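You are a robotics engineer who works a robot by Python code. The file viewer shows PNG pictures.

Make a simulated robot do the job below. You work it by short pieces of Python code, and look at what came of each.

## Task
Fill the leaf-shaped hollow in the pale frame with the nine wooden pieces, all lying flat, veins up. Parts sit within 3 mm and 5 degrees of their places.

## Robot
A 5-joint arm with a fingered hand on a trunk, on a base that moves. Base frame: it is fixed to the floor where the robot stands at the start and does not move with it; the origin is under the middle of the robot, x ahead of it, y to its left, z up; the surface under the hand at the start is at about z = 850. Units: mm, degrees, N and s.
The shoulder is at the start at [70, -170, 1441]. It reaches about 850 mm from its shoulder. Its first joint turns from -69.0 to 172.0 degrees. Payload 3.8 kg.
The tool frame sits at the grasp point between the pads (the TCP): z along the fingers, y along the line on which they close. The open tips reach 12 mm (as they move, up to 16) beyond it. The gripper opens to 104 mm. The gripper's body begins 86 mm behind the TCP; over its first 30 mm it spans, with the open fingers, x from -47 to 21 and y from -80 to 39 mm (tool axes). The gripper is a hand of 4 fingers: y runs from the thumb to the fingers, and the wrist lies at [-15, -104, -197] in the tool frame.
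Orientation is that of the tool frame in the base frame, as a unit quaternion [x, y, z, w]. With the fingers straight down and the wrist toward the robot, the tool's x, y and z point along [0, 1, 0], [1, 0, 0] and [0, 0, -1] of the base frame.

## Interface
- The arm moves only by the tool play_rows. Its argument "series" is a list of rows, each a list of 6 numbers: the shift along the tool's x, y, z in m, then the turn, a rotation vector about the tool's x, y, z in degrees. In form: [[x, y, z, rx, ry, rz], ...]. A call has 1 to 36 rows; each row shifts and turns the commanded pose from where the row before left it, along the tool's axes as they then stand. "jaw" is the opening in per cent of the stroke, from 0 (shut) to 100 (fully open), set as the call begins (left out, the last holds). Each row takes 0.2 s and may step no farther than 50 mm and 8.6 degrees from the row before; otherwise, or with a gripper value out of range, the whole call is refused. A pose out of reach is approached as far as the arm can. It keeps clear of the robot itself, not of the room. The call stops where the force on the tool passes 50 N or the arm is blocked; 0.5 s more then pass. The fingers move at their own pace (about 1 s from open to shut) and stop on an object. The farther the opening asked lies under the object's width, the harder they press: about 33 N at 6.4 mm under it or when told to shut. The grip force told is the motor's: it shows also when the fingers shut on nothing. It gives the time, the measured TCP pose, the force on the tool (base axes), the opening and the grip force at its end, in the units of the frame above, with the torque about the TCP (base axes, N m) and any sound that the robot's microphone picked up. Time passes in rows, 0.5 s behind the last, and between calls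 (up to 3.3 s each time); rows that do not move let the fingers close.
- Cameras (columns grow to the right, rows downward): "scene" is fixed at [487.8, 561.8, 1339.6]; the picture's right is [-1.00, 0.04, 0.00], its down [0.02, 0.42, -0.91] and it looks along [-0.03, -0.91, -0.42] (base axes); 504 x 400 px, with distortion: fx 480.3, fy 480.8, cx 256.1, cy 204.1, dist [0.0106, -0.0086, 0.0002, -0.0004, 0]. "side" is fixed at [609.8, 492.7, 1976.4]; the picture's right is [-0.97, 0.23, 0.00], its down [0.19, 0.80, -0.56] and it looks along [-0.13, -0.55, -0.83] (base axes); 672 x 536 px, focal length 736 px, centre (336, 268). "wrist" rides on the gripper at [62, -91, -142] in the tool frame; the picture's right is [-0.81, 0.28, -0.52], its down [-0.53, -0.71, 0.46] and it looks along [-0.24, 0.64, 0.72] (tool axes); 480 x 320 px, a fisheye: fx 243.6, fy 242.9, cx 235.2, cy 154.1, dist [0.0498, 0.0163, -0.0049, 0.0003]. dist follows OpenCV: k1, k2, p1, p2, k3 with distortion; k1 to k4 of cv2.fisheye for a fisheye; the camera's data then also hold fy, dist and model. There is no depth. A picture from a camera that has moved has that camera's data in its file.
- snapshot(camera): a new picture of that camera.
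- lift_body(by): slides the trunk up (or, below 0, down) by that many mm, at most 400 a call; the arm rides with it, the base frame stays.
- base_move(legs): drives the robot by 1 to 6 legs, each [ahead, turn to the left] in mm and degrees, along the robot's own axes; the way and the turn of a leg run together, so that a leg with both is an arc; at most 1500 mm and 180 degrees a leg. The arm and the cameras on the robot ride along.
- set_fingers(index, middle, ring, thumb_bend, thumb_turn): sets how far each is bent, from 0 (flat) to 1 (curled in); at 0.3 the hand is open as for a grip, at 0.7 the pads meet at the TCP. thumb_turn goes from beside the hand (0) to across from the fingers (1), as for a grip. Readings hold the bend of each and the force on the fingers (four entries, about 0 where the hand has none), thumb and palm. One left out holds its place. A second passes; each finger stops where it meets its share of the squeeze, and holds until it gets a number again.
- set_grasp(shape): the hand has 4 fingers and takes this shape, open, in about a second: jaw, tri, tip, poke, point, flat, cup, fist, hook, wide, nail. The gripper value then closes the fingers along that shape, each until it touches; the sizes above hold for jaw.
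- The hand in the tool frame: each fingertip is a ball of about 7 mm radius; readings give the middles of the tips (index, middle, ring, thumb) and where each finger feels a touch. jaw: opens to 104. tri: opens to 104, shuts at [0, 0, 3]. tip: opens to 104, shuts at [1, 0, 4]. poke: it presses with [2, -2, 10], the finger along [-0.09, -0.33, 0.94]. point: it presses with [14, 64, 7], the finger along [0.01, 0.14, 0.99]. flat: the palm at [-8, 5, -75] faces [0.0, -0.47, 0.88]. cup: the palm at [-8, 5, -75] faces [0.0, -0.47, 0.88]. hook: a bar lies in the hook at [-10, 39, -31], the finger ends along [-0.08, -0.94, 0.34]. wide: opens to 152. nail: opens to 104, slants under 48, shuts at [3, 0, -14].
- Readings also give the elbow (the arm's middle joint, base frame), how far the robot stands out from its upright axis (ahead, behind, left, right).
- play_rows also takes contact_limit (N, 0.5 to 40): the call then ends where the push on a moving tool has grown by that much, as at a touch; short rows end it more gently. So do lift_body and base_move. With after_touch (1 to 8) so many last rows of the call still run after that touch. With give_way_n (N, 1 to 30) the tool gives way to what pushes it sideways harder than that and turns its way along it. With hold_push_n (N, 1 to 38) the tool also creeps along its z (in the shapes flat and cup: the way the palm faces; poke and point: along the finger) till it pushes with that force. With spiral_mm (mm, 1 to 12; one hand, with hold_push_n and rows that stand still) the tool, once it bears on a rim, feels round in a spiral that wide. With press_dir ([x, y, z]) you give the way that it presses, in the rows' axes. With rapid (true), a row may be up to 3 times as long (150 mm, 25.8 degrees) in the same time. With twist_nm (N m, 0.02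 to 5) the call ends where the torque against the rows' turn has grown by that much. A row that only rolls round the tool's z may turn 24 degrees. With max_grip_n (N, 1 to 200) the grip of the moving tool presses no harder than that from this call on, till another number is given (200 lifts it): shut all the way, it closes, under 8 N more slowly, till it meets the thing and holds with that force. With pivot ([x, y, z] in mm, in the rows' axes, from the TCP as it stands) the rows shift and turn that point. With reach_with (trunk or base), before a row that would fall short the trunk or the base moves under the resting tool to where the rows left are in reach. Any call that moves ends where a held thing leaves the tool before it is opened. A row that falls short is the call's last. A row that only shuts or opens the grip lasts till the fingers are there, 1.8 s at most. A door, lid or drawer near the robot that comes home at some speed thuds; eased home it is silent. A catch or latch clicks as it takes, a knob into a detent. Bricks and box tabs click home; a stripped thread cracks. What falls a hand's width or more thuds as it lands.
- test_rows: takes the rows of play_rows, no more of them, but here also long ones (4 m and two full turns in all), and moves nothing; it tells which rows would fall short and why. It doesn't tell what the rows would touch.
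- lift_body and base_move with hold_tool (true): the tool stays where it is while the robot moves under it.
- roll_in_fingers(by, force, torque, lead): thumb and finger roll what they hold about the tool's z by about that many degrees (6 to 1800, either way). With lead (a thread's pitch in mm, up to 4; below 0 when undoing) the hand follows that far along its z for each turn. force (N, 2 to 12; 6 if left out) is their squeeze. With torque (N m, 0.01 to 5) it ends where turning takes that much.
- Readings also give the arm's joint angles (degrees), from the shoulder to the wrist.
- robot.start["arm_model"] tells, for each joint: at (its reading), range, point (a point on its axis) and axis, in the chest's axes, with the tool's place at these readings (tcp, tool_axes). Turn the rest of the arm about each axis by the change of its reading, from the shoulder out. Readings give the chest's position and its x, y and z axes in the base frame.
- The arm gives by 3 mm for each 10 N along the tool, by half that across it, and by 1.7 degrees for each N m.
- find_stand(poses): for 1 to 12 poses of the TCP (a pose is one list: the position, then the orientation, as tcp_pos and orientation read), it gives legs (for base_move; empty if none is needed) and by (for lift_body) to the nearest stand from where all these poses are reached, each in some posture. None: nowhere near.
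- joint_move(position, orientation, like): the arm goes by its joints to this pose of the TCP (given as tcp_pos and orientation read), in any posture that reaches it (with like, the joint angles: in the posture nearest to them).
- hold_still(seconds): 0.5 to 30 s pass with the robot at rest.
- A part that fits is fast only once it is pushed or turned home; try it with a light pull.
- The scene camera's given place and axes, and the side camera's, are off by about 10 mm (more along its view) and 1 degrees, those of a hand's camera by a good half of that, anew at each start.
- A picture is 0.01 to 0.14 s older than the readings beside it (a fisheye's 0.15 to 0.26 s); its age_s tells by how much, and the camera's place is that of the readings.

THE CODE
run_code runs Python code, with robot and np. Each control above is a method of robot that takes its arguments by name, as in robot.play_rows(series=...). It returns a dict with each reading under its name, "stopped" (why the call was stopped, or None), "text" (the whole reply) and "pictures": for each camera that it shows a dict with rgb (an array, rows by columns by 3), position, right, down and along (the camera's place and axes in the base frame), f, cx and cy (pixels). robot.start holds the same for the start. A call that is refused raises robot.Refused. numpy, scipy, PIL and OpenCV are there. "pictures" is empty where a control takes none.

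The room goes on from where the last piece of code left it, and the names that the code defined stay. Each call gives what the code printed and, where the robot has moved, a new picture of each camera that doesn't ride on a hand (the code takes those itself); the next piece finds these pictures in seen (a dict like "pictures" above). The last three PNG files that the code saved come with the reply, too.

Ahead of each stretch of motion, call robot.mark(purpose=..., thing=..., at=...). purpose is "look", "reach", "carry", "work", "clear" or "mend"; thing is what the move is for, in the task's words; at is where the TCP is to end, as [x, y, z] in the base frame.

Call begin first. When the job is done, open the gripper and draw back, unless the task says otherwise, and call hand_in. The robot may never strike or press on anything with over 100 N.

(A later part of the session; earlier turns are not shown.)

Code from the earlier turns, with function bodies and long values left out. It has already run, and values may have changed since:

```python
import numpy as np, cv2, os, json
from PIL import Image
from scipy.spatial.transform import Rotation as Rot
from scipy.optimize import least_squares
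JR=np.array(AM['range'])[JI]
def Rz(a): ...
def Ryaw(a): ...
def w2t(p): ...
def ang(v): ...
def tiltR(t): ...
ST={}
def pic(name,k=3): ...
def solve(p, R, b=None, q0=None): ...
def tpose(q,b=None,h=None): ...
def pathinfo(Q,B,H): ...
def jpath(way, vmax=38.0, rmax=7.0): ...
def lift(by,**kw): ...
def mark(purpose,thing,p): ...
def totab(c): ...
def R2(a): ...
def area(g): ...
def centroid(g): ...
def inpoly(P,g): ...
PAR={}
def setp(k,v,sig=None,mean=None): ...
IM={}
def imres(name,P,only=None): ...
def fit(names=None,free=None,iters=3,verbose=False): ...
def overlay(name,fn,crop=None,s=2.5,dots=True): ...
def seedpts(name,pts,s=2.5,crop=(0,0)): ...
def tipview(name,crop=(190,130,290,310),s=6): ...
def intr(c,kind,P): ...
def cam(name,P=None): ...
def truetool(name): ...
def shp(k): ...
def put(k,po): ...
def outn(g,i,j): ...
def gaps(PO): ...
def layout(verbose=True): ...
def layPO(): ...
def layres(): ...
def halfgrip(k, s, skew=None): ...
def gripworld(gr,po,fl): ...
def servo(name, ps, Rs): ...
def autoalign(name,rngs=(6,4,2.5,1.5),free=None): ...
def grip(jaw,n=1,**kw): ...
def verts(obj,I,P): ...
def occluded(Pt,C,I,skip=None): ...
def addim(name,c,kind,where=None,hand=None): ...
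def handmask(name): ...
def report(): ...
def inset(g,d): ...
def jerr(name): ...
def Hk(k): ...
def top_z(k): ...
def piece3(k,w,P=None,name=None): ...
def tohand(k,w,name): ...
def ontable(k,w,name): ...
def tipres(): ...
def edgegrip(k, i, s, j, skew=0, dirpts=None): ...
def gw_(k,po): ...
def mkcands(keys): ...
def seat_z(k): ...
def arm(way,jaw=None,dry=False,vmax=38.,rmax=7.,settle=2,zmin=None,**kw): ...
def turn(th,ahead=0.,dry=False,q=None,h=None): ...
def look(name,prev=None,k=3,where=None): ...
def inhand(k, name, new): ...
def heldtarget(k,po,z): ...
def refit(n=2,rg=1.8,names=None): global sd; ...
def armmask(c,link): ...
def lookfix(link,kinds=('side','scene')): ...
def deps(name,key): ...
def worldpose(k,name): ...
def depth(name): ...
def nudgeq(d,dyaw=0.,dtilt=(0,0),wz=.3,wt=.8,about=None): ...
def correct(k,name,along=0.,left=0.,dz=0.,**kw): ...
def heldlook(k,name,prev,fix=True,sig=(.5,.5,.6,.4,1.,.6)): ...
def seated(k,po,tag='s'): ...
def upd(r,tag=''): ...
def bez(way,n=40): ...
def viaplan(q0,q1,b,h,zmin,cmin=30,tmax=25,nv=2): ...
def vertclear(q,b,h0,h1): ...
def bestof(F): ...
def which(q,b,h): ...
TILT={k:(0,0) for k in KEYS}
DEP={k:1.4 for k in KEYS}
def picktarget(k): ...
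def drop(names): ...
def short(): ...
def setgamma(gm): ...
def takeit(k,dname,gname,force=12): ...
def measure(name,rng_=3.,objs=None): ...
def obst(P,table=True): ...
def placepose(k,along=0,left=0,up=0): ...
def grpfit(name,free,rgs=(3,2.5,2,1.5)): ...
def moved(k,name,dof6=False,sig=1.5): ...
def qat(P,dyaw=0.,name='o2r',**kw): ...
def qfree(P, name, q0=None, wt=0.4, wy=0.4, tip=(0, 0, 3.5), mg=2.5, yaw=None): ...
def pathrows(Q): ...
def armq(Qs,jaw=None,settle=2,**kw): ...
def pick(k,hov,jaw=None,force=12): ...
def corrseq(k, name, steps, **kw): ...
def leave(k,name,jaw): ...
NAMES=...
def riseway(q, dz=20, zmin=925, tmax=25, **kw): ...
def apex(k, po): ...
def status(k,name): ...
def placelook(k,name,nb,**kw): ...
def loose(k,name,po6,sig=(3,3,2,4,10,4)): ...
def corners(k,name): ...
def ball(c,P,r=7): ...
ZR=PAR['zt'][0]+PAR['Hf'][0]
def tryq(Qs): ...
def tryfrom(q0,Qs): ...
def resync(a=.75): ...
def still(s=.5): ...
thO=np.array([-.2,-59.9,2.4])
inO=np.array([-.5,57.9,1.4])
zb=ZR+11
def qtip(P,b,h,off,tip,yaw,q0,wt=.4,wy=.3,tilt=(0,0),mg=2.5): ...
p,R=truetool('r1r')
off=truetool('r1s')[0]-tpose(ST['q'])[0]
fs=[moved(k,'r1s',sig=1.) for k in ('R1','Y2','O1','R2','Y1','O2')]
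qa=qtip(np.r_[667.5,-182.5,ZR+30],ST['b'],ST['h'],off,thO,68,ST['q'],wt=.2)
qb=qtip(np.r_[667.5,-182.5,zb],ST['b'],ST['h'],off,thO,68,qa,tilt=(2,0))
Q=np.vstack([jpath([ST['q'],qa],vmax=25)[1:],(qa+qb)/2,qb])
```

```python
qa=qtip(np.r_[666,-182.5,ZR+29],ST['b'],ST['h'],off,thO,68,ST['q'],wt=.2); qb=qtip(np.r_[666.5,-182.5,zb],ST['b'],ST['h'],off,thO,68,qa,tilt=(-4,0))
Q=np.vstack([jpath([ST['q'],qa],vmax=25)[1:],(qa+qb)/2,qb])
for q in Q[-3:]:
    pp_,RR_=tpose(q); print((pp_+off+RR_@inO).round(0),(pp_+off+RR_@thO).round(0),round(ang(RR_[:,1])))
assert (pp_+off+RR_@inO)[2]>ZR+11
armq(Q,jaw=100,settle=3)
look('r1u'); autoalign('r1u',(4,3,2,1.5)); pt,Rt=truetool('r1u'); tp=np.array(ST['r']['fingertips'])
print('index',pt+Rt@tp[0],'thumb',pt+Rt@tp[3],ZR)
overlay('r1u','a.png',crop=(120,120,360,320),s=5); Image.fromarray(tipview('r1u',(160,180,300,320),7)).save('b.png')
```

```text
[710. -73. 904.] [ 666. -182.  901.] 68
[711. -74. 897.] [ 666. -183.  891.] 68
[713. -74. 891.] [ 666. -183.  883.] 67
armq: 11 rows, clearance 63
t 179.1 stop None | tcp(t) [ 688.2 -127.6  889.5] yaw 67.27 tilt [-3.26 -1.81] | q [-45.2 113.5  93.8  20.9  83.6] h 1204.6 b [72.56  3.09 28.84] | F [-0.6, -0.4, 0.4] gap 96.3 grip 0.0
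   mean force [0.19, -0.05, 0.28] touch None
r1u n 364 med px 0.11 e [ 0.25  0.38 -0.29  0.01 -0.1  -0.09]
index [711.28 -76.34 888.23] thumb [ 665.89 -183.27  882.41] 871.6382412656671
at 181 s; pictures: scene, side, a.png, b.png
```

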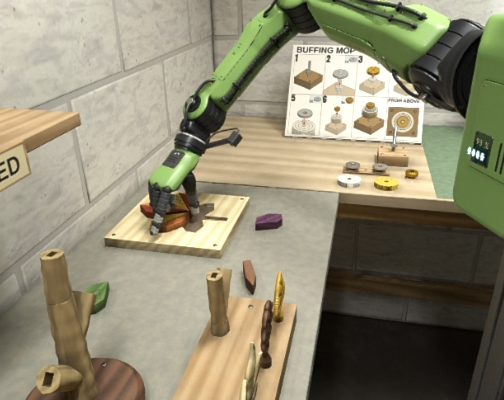

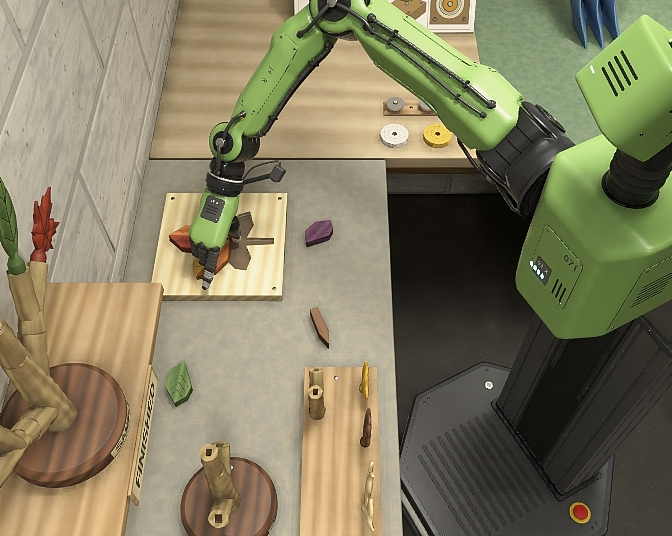

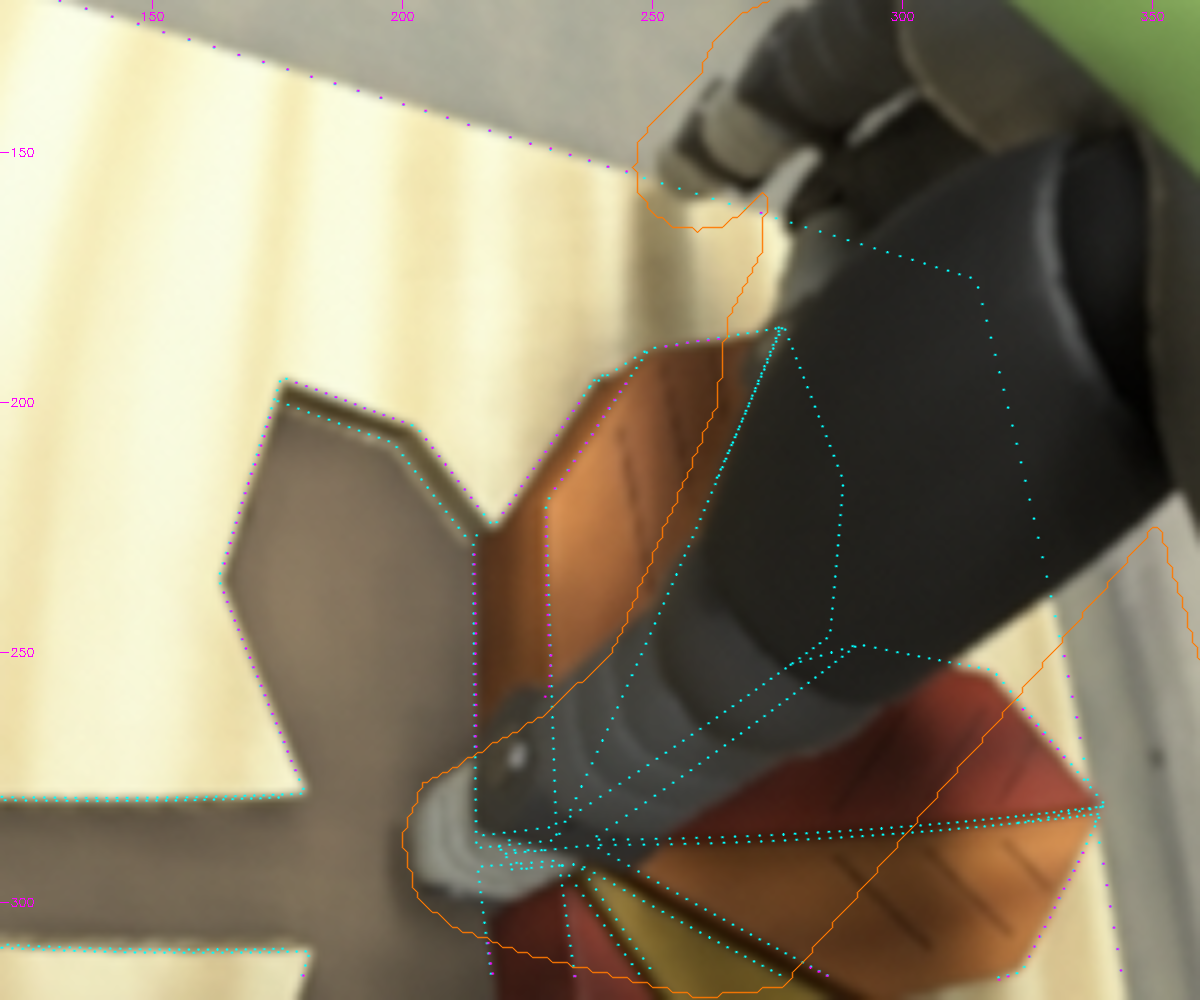

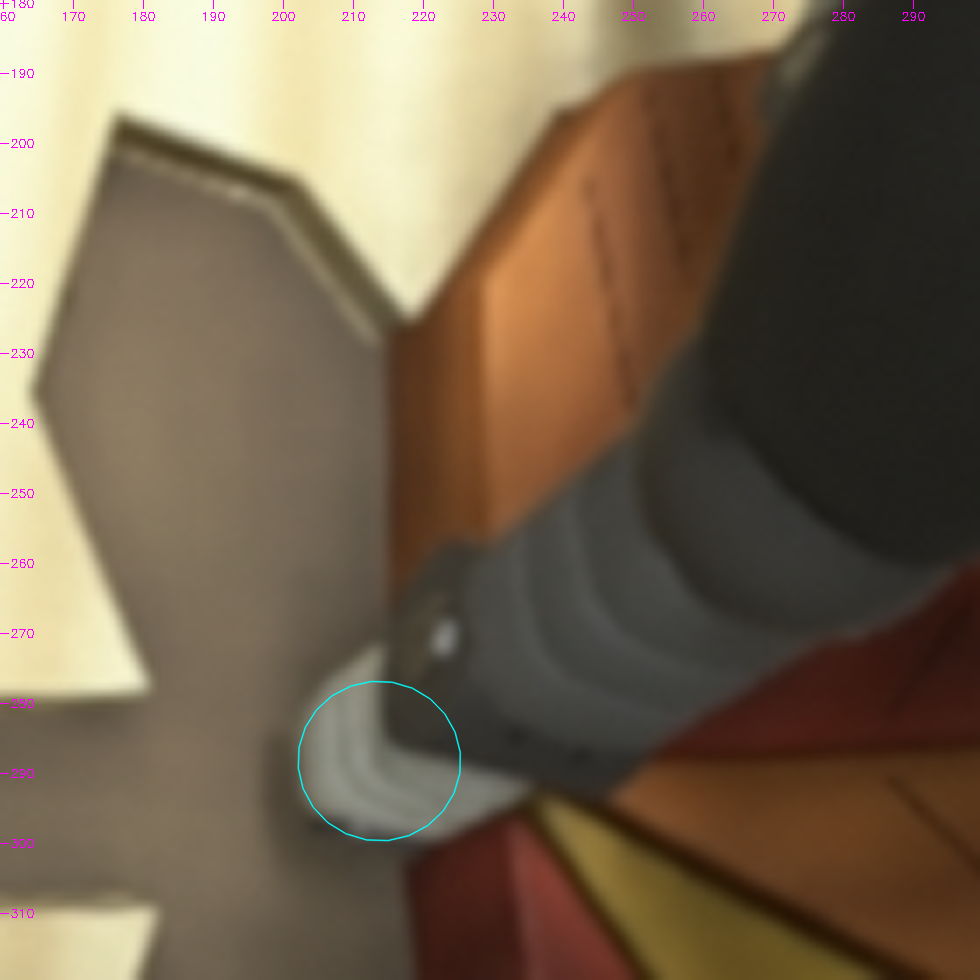

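```python
off=pt-tpose(ST['q'])[0]; th_=tp[3]
q1=qtip(np.r_[670.3,-185.8,zb],ST['b'],ST['h'],off,th_,68,ST['q'],tilt=(-4,0)); q2=qtip(np.r_[673.0,-188.9,zb],ST['b'],ST['h'],off,th_,68,q1,tilt=(-4,0))
mark('work',NAMES['R1'],tpose(q2)[0]+off)
r=armq(np.array([(ST['q']+q1)/2]+[q1+(q2-q1)*t for t in (0,.35,.7,1)]),settle=2,contact_limit=2.0); print(r['finger forces'],r['fingertips'])
look('r1v'); autoalign('r1v',(4,3,2,1.5)); pt,Rt=truetool('r1v'); tp=np.array(ST['r']['fingertips'])
print('index',pt+Rt@tp[0],'thumb',pt+Rt@tp[3], 'touch',[None if t is None else (pt+Rt@np.array(t)).round(1) for t in r['touch']])
lookfix('r1v'); fs=[moved(k,'r1v',sig=2) for k in ('R1','Y2')]; s_=grpfit('r1v',fs,(4,3,2.5,2,1.5)); print(s_)
for k in ('R1','Y2'): status(k,'r1v')
overlay('r1v','a.png',crop=(140,140,380,320),s=5)
overlay('r1v_side','c.png',crop=(150,170,290,290),s=8)
```

```text
armq: 7 rows, clearance 63
t 183.2 stop None | tcp(t) [ 697.  -134.9  889.3] yaw 66.33 tilt [-3.14 -3.16] | q [-45.3 113.6  92.9  20.   83.5] h 1204.6 b [72.63  3.22 28.83] | F [-0.2, -0.5, -0.6] gap 96.3 grip 0.1
   mean force [-0.16, 0.05, 0.1] touch [None, None, None, [-5.1, -54.9, 2.8]]
[0.0, 0.0, 0.0, 0.0, 0.4, 0.1] [[-0.5, 55.9, 3.6], [-8.6, -4.0, -46.3], [-24.7, -6.6, -56.6], [-0.2, -60.4, 2.6]]
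r1v n 400 med px 0.13 e [ 0.01  1.    0.05  0.01 -0.2  -0.11]
index [720.97 -82.68 888.47] thumb [ 673.74 -188.83  883.1 ] touch [None, None, None, array([ 680.4, -185.8,  883.5])]
{'e_r1v': array([0.02, 0.04, 0.05, 0.03, 0.03, 0.02]), 'po_R1_r1v_s': array([0.96, 1.87, 1.66, 0.  , 0.  , 0.  ]), 'po_Y2_r1v_s': array([2., 2., 2., 0., 0., 0.])}
R1 off place: along -0.23 left 0.89 turn -1.64 | underside over rim [-7.5 -7.5 -7.5 -7.5]
   wall {1: [2.1, 1.3], 2: [1.5, 0.1]} neighbours {('Y2', 'R1'): [0.1, 0.9]}
   apex 1.9
Y2 off place: along -0.04 left 0.08 turn -1.27 | underside over rim [-7.5 -7.5 -7.5 -7.5]
   wall {1: [0.6, 1.3], 2: [0.9, 1.7]} neighbours {('Y2', 'R1'): [0.1, 0.9], ('O1', 'Y2'): [2.3, 2.4]}
   apex 1.3
at 187 s; pictures: scene, side, a.png, c.png
```

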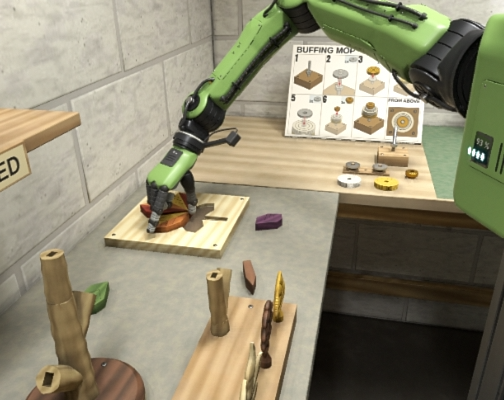

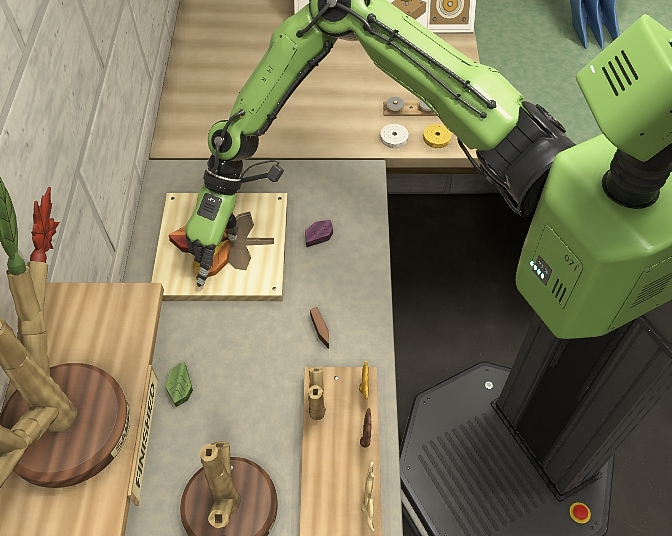

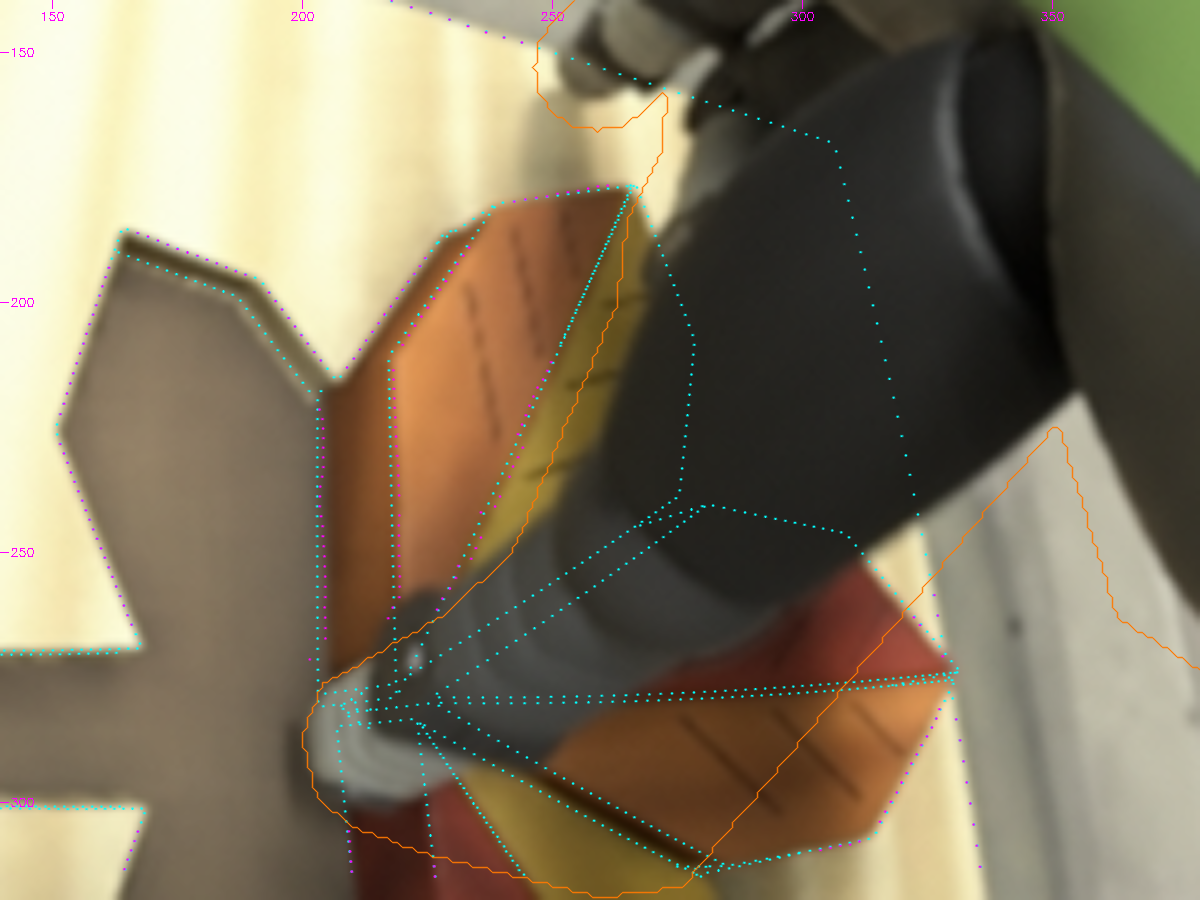

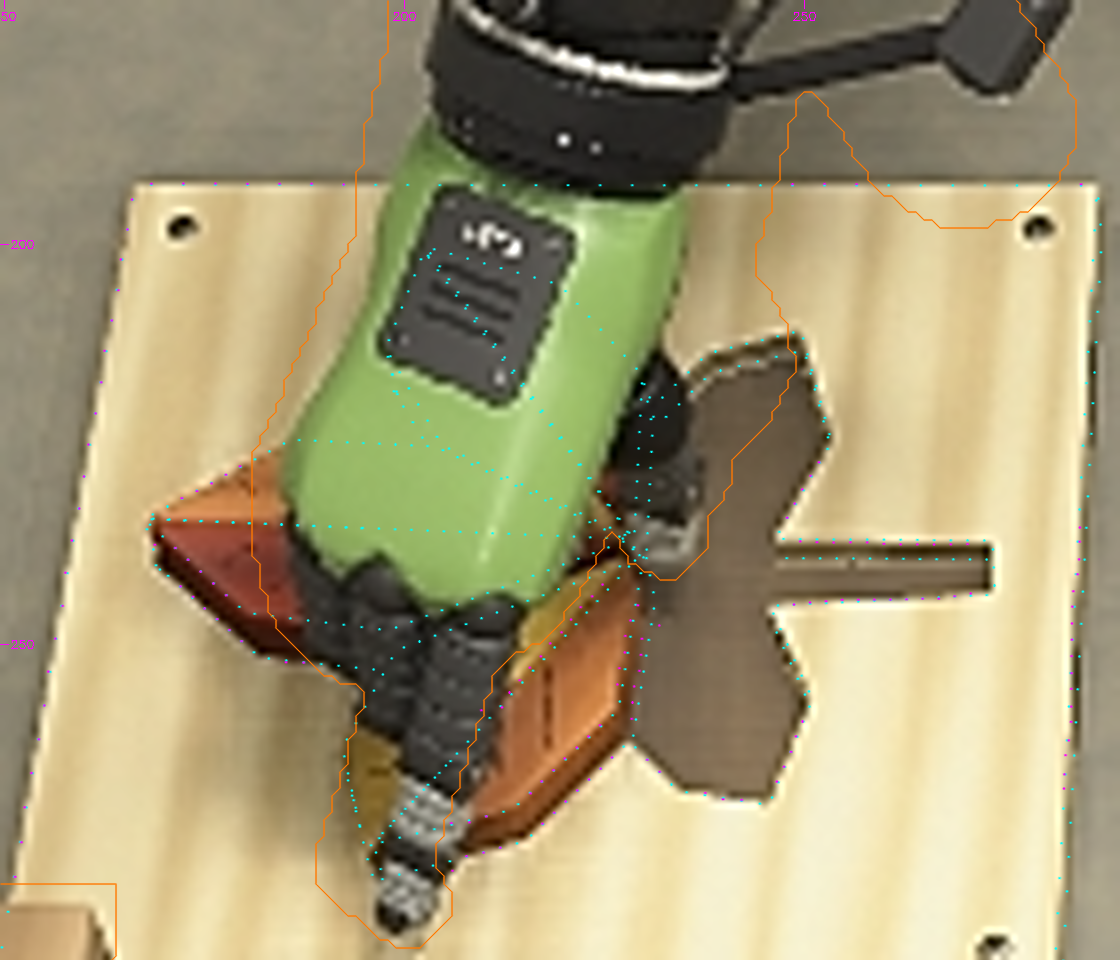

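```python
TILT['G']=(0,-10); DEP['G']=0.5
ps,Rs=picktarget('G'); bb=np.r_[ST['b'][:2],53.]; qG,pz=solve(ps,Rs,bb,[-47.5,116,77.5,43,62]); print(ps,qG,'pick trunk',ps[2]-pz,'now',ST['h'])
qk=qtip(np.r_[668,-186,zb+3],ST['b'],ST['h'],off,th_,68,ST['q'],tilt=(-4,0)); qu=qtip(np.r_[667,-187,ZR+32],ST['b'],ST['h'],off,th_,70,qk,wt=.2)
way=viaplan(qu,qG,ST['b'],ST['h'],909,tmax=25); Q=jpath([qu]+way); Qs=np.vstack([qk,(qk+qu)/2,qu*.9+Q[1]*.1,Q[2:]])
for q in Qs:
    pp_,RR_=tpose(q); print((pp_+off+RR_@inO).round(0),(pp_+off+RR_@thO).round(0),round(ang(RR_[:,1])))
print(pathinfo(Qs,ST['b'],ST['h'])[0].round(0)); turn(53,dry=True,q=qG); print(vertclear(qG,bb,ST['h'],ps[2]-pz),which(qG,bb,ST['h'])); print(tryq(Qs))
```

```text
[739.5  100.9  869.79] [-47.64 115.94  77.63  42.82  62.43] pick trunk 1161.7538355137094 now 1204.6
  via: clear 80 z 908..914 tilt 10 length 62 (direct 61) rows 6
[714. -77. 895.] [ 668. -186.  886.] 67
[710. -76. 901.] [ 668. -186.  894.] 69
[707. -76. 908.] [ 668. -187.  904.] 71
[713. -84. 914.] [ 682. -198.  909.] 75
[716. -96. 914.] [ 695. -212.  909.] 80
[ 719. -109.  911.] [ 708. -226.  908.] 85
[ 721. -118.  911.] [ 717. -236.  909.] 88
[ 723. -122.  911.] [ 721. -240.  910.] 89
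[66. 73. 80. 87. 88. 86. 86. 86.]
turn 24.2: clearance 38, tcp [ 721. -181.  913.] [740. 101. 913.]
38.40979112402222 [(17, [741.0, 74.0, 1023.0], 38), (18, [731.0, 113.0, 998.0], 44), (11, [763.0, -3.0, 1109.0], 48)]
every row is in reach
at 190 s; pictures: scene, side
```

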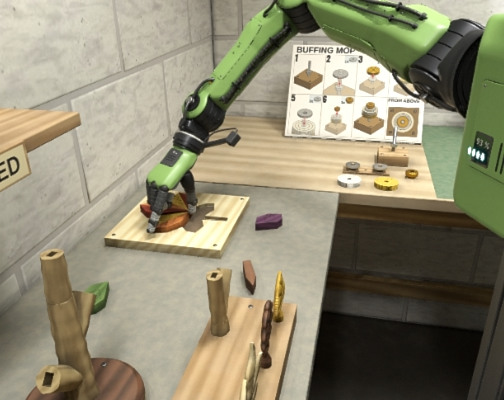

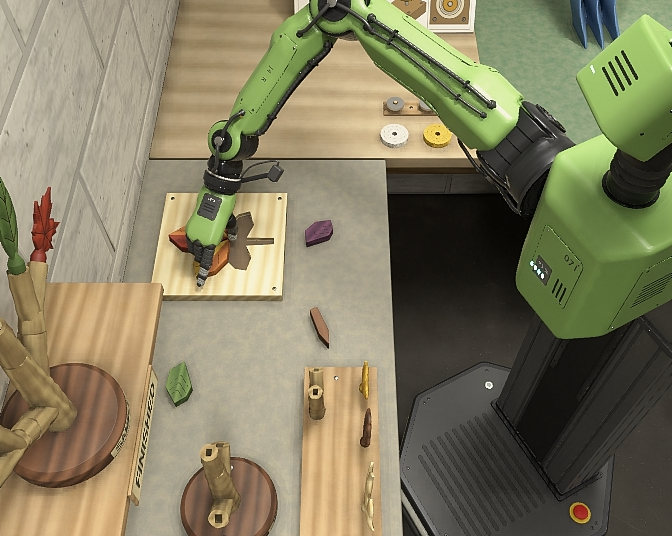

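```python
c1=turn(53,dry=True,q=qu); print(which(qu,bb,ST['h']))
mark('clear',NAMES['R1'],tpose(qu)[0]+off)
armq(np.array([qk,(qk+qu)/2,qu]),settle=0); look('g_a')
mark('reach',NAMES['G'],ps)
if c1>25:
    turn(53.); look('g_b'); lookfix('g_b'); resync(.5); autoalign('g_b',(6,4,2.5,1.5))
    q,by=servo('g_b',ps,Rs); print(q,by)
    overlay('g_b','b.png'); overlay('g_b_side','c.png',(150,170,290,290),8)
autoalign('g_a',(4,3,2)); overlay('g_a','a.png')
```

```text
turn 24.2: clearance 28, tcp [ 687. -131.  908.] [688. 132. 908.]
[(11, [726.0, 26.0, 1101.0], 28), (14, [726.0, 27.0, 1101.0], 31), (12, [726.0, 26.0, 1101.0], 31)]
armq: 3 rows, clearance 63
t 191.7 stop None | tcp(t) [ 687.6 -130.2  908.3] yaw 70.41 tilt [-1.06  4.4 ] | q [-46.3 117.6  87.4  33.5  88.1] h 1204.6 b [72.69  3.23 28.82] | F [0.3, 0.1, 0.2] gap 96.7 grip 0.0
   mean force None touch None
turn 24.2: clearance 28, tcp [ 687. -131.  908.] [688. 132. 908.]
t 195.1 stop None | tcp(t) [688.6 136.6 908.4] yaw 94.97 tilt [-1.13  4.46] | q [-46.3 117.6  87.3  33.8  88.1] h 1203.6 b [71.49  4.27 53.27] | F [0.4, 0.0, -0.3] gap 96.7 grip 0.2
resync [-46.26 117.44  87.4   33.6   87.94]
g_b n 7 med px 0.02 e [ 0.    0.    0.04 -0.    0.01 -0.  ]
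servo: shift [ 50.52 -35.08 -38.6 ] turn [  2.52 -14.37  18.35] dq [ -1.67  -2.26  -9.45   8.63 -26.15] arm dz -1.3 trunk -37.3
[-47.93 115.18  77.94  42.23  61.79] -37.31023853955696
Traceback (most recent call last):
  File "code139", line 8, in <module>
    overlay('g_b','b.png'); overlay('g_b_side','c.png',(150,170,290,290),8)
                            ~~~~~~~^^^^^^^^^^^^^^^^^^^^^^^^^^^^^^^^^^^^^^^^
  File "code21", line 194, in overlay
    for obj,a,b,ty,t,u,nr,Lp in I['segs']:
                                ~^^^^^^^^
KeyError: 'segs'
at 198 s; pictures: scene, side, b.png
```

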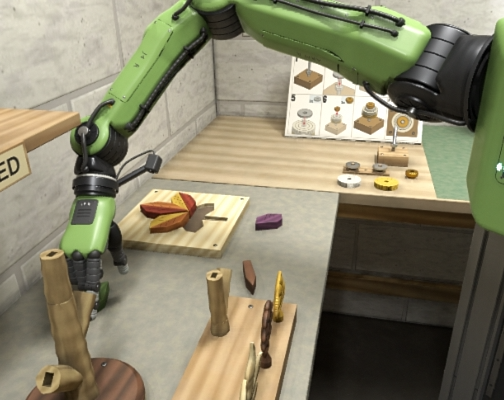

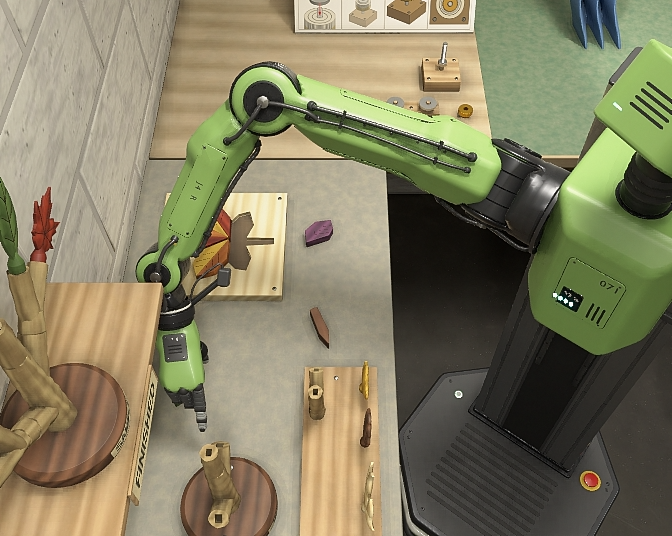

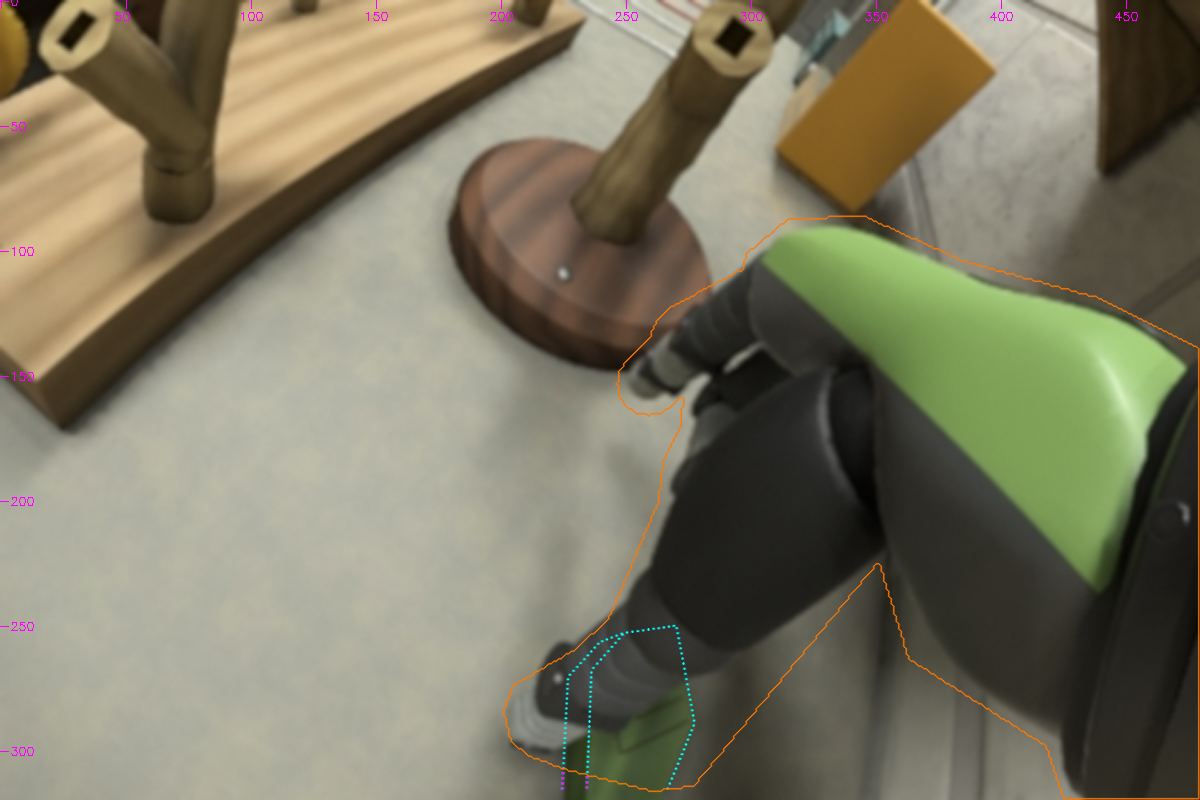

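```python
drop(['g_b'])
way=viaplan(ST['q'],q,ST['b'],ST['h'],905,tmax=25)
arm(way,jaw=76,settle=2,zmin=900); look('g_h'); autoalign('g_h',(6,4,2.5,1.5)); overlay('g_h','a.png'); overlay('g_h','b.png',(170,140,330,280),7)
q,by=servo('g_h',ps,Rs)
autoalign('g_a',(4,3,2)); overlay('g_a','c.png')
```

```text
via: clear 25 z 905..907 tilt 10 length 62 (direct 62) rows 6
arm: 6 rows, clearance 25, tcp z 905..907, tilt max 10, end [736.7 101.5 906. ]
t 202.8 stop None | tcp(t) [738.6 100.6 906.2] yaw 113.19 tilt [ -0.13 -10.02] | q [-47.9 115.3  78.   42.1  62.1] h 1203.6 b [72.03  4.09 53.25] | F [0.2, -1.1, 0.2] gap 77.3 grip 0.0
   q err [ 0.03  0.12  0.06 -0.13  0.31]
g_h n 118 med px 0.13 e [ 0.42 -0.29  0.94  0.07  0.19  0.1 ]
servo: shift [  0.04   0.23 -37.72] turn [-0.17 -0.25  0.16] dq [-0.15  0.14  0.12 -0.3  -0.21] arm dz -1.0 trunk -36.7
g_a n 388 med px 0.12 e [-0.63  0.48 -0.3   0.19 -0.19  0.01]
at 203 s; pictures: scene, side, a.png, b.png, c.png
```

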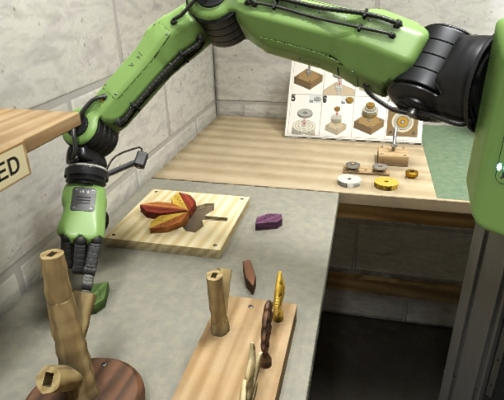

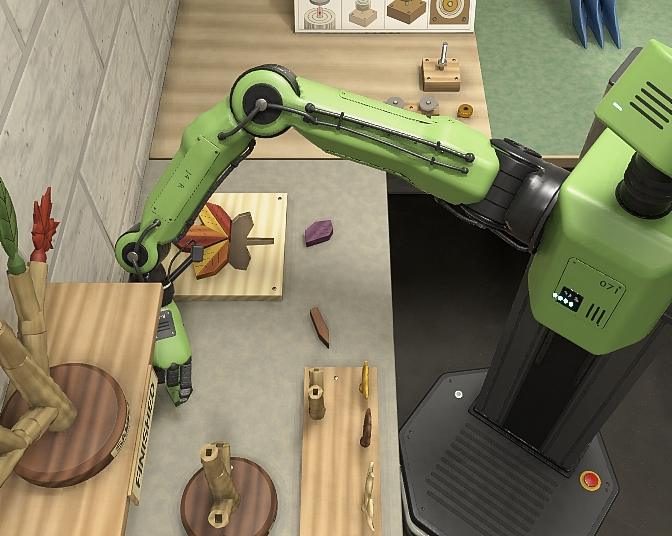

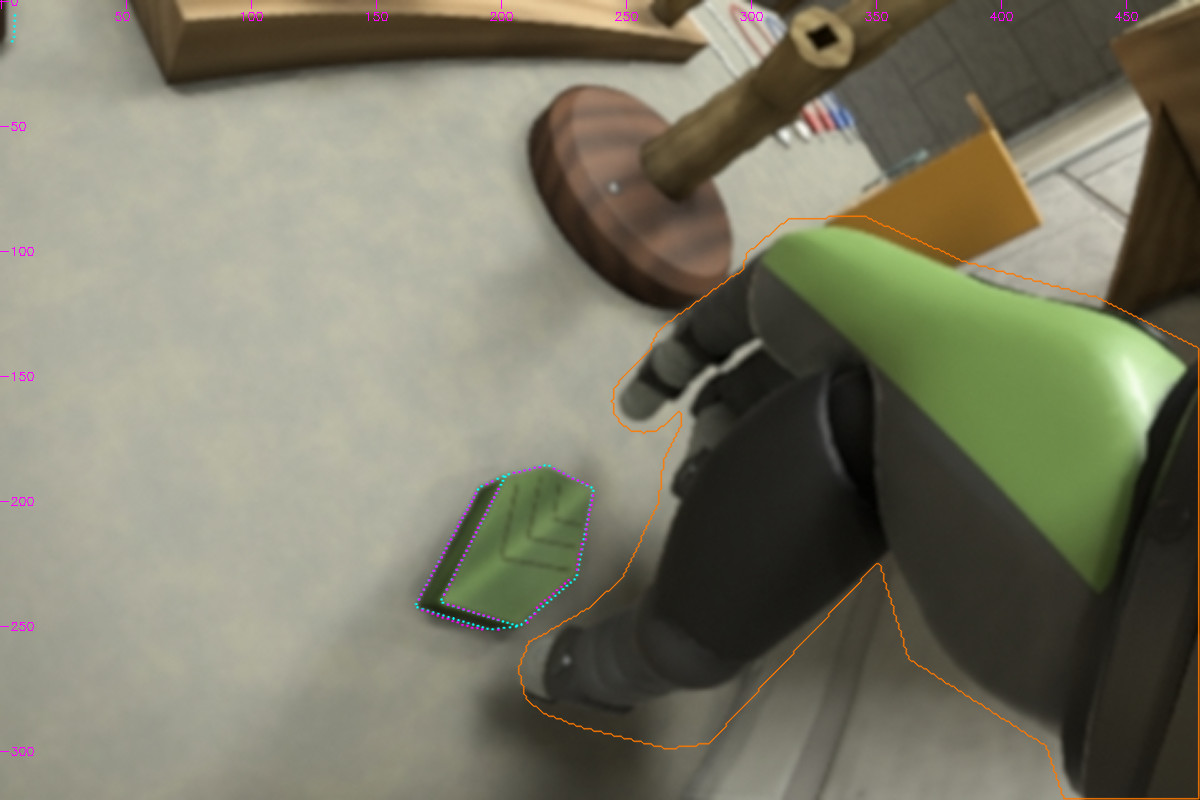

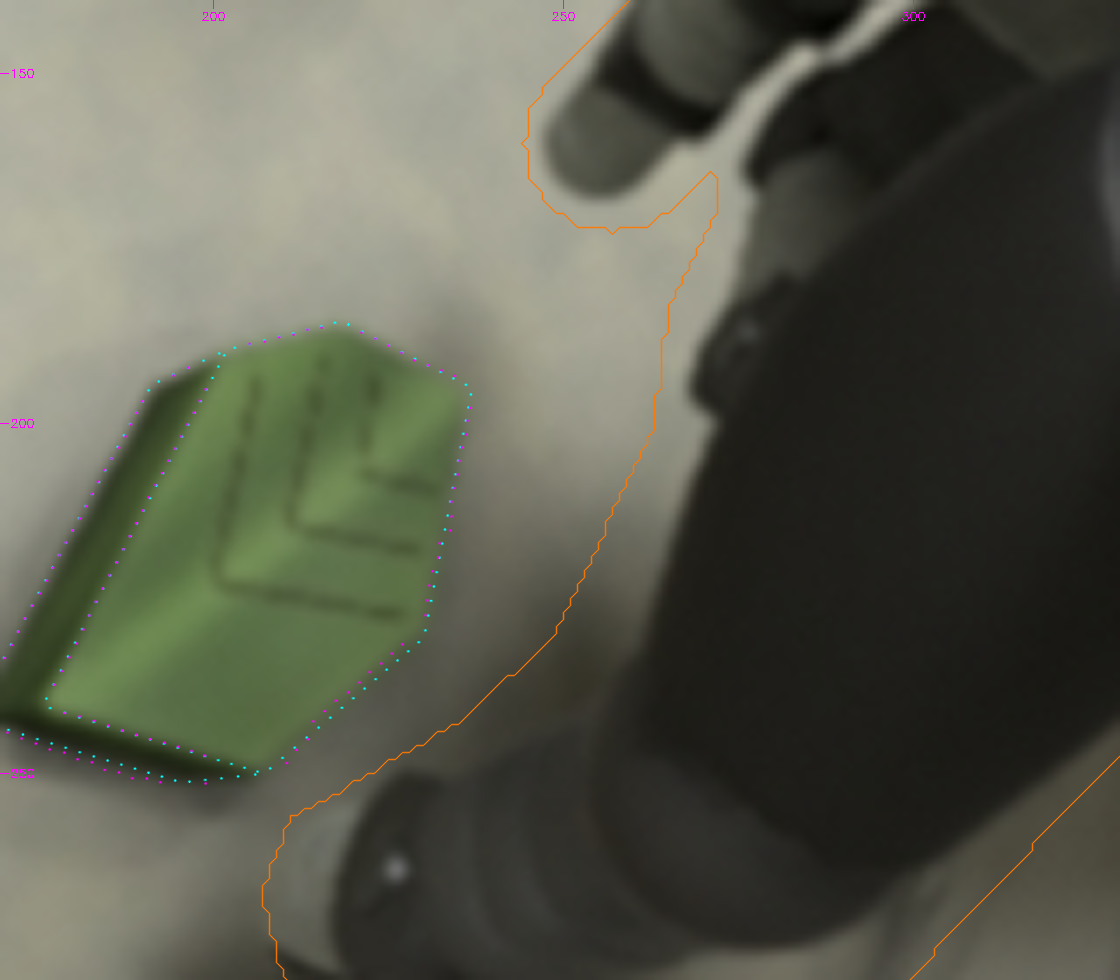

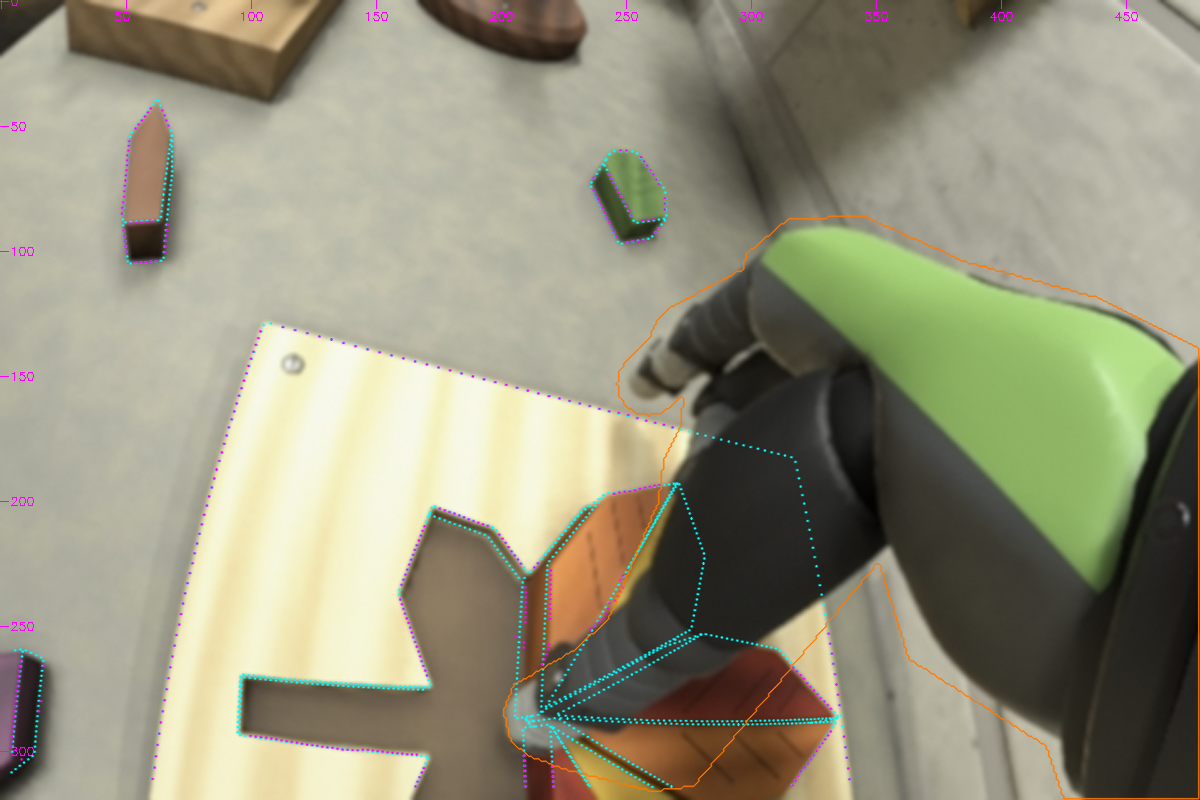

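```python
lift(-37.); still(); look('g_d'); autoalign('g_d',(4,2.5,1.5))
print([k for k in PAR if not k.startswith(('e_','po_'))])
gi=[n for n in IM if 'G' in IM[n].get('obs',{}) and IM[n]['where']['G']=='G0']; print(gi)
overlay('g_d','a.png',(150,130,330,290),6); p,R=truetool('g_d'); print('miss',((p-ps)@R).round(2),'DEP',p[2]-top_z('G'),w2t(ST['p']),ST['r']['fingertips'])
```

```text
t 203.9 stop None | tcp(t) [738.1 101.  870. ] yaw 113.43 tilt [ -0.23 -10.03] | q [-47.8 115.3  77.9  42.4  62.1] h 1166.6 b [72.39  4.18 53.24] | F [-0.9, 0.5, 1.0] gap 77.5 grip 0.1
t 204.4 stop None | tcp(t) [737.9 100.8 869.5] yaw 113.43 tilt [-0.24 -9.92] | q [-47.8 115.3  78.   42.3  62.1] h 1166.6 b [72.62  4.24 53.23] | F [-0.3, -0.5, 0.1] gap 77.5 grip 0.0
g_d n 103 med px 0.09 e [ 1.16 -0.32  1.12  0.23  0.33 -0.09]
['zt', 'Hf', 'D', 'leaf', 'frame', 'sh_Y1', 'sh_O2', 'sh_R2', 'sh_O1', 'sh_Y2', 'sh_R1', 'sh_G', 'sh_P', 'sh_S', 'c_side', 'c_scene', 'c_wrist', 'bias', 'k_wrist', 'k_side', 'k_scene', 'lay', 'tb', 'H_Y1', 'H_O2', 'H_R2', 'H_O1', 'H_Y2', 'H_R1', 'H_G', 'H_P', 'H_S']
['side0', 'scene0', 'y1p1_side', 'y1p1_scene', 'y1r_side', 'y1r_scene', 'o2b', 'o2h', 'o2h_side', 'o2h_scene', 'o2d', 'o2g', 'o2p1', 'o2p1_side', 'o2p1_scene', 'o1a', 'o1a_side', 'o1a_scene', 'o1h', 'o1hd', 'o1g', 'o1p1_side', 'o1p1_scene', 'r2a', 'r2a_side', 'r2a_scene', 'r2h', 'r2hd', 'r2g', 'r2c', 'r2c_side', 'r2c_scene', 'r2p2', 'r2p2_side', 'r2p2_scene', 'r2m7', 'r2m7_side', 'r2m7_scene', 'r2r', 'r2r_side', 'r2r_scene', 'r2v_side', 'r2v_scene', 'y2a', 'y2a_side', 'y2a_scene', 'y2h', 'y2c', 'y2p3_side', 'y2p3_scene', 'y2p4_side', 'y2p4_scene', 'r1a', 'r1a_side', 'r1a_scene', 'r1c', 'r1p1', 'r1p1_side', 'r1p1_scene', 'r1p2', 'r1p2_side', 'r1p2_scene', 'r1p3_side', 'r1p3_scene', 'r1p4_side', 'r1p4_scene',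 'r1r', 'r1r_side', 'r1r_scene', 'r1s', 'r1s_side', 'r1s_scene', 'r1u', 'r1v', 'r1v_side', 'r1v_scene', 'g_a', 'g_h', 'g_d']
miss [ 0.32  0.04 -0.57] DEP 0.9626207231043509 [737.92 100.8  869.5 ] [[0.3, 47.5, 3.7], [-8.6, -4.0, -46.3], [-24.6, -7.4, -54.8], [-0.5, -47.1, 3.0]]
at 204 s; pictures: scene, side, a.png
```

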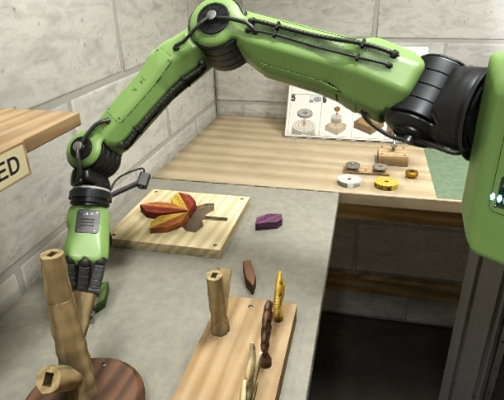

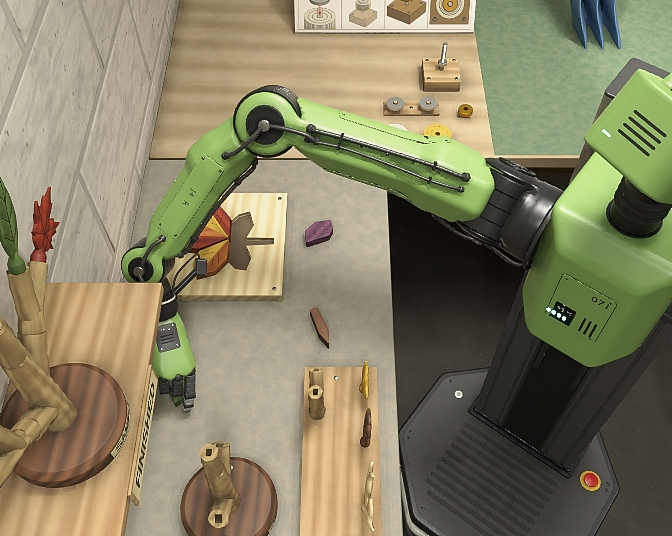

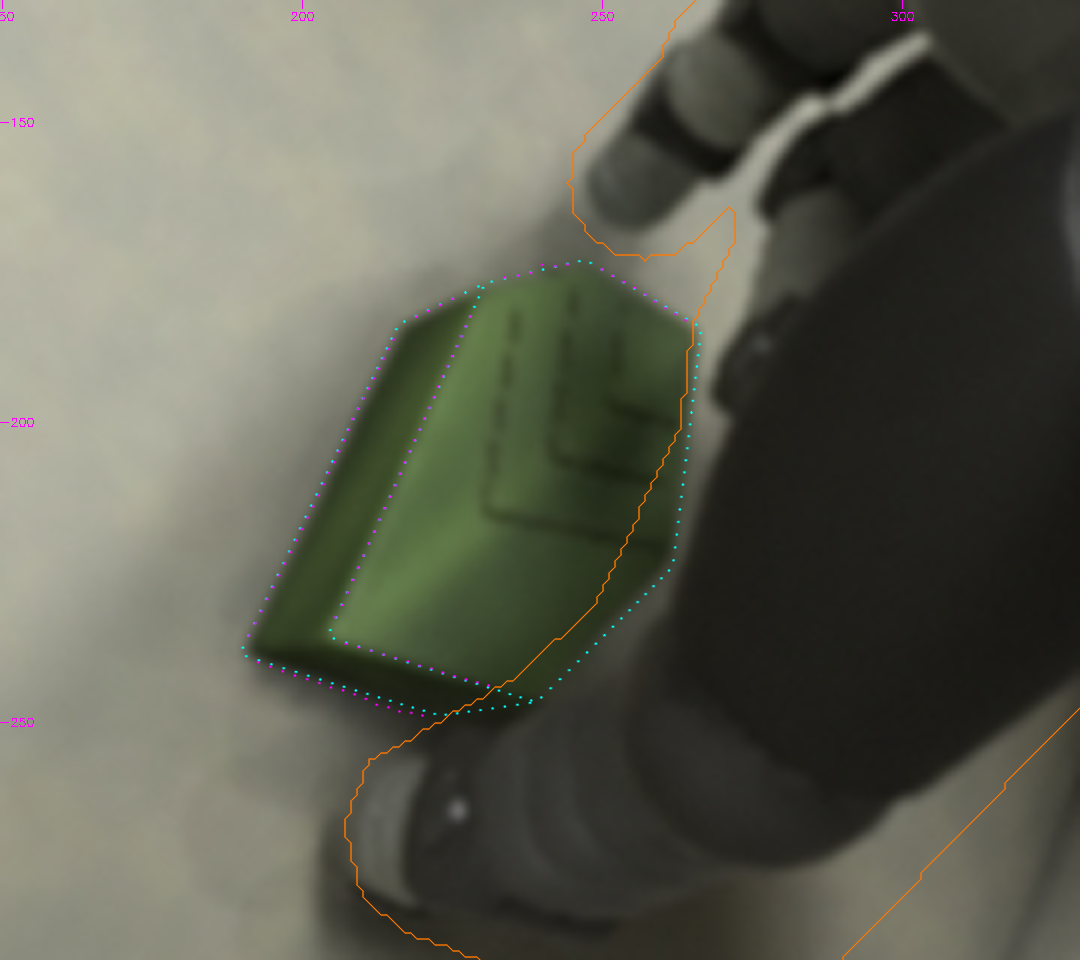

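```python
s0=shp('G').copy(); print(Hk('G'))
for it in range(2):
    for n_ in ('g_h','g_d'): measure(n_,1.8)
    s_=fit(gi,['sh_G','H_G','po_G0','e_g_h','e_g_d'],iters=2)
print(Hk('G'),(shp('G')-s0).round(2).tolist(),PAR['po_G0'],PAR['e_g_h'],PAR['e_g_d']); p,R=truetool('g_d'); ps,Rs=picktarget('G'); print('miss',((p-ps)@R).round(2),'DEP',p[2]-top_z('G'))
assert p[2]-top_z('G')<1.6
takeit('G','g_d','g_g'); overlay('g_g','a.png',(150,130,330,290),6)
```

```text
17.55912939283571
17.537126260678768 [[-0.01, -0.14], [-0.14, 0.13], [-0.43, -0.11], [0.12, -0.1], [0.03, 0.04], [-0.06, 0.02]] [740.01 100.89  84.38   0.     0.     0.  ] [ 0.43 -0.37  1.06  0.08  0.19  0.12] [ 1.17 -0.39  1.19  0.22  0.32 -0.04]
miss [ 0.34 -0.02 -0.66] DEP 1.0499916474021802
t 205.7 stop None | tcp(t) [737.6 101.4 868.5] yaw 113.43 tilt [-0.24 -9.92] | q [-47.8 115.2  78.   42.3  62.1] h 1166.6 b [72.79  4.27 53.23] | F [0.6, 0.3, 0.1] gap 53.8 grip 11.9
   tips [-0.3, 33.1, 4.3] [-0.1, -36.0, 3.3] [8.9, 0.1, 0.0, 0.0, 8.6, 0.0] {'touch': [[-1.3, 28.7, 3.5], None, None, [1.3, -30.8, 2.7]]}
in hand [ -0.85  -1.09 -29.86  -1.64   8.24   5.18] [0.25 0.15 0.19 0.44 0.25 0.22] e [ 0.   -0.    2.12  0.07  0.16 -0.  ]
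at 206 s; pictures: scene, side, a.png
```

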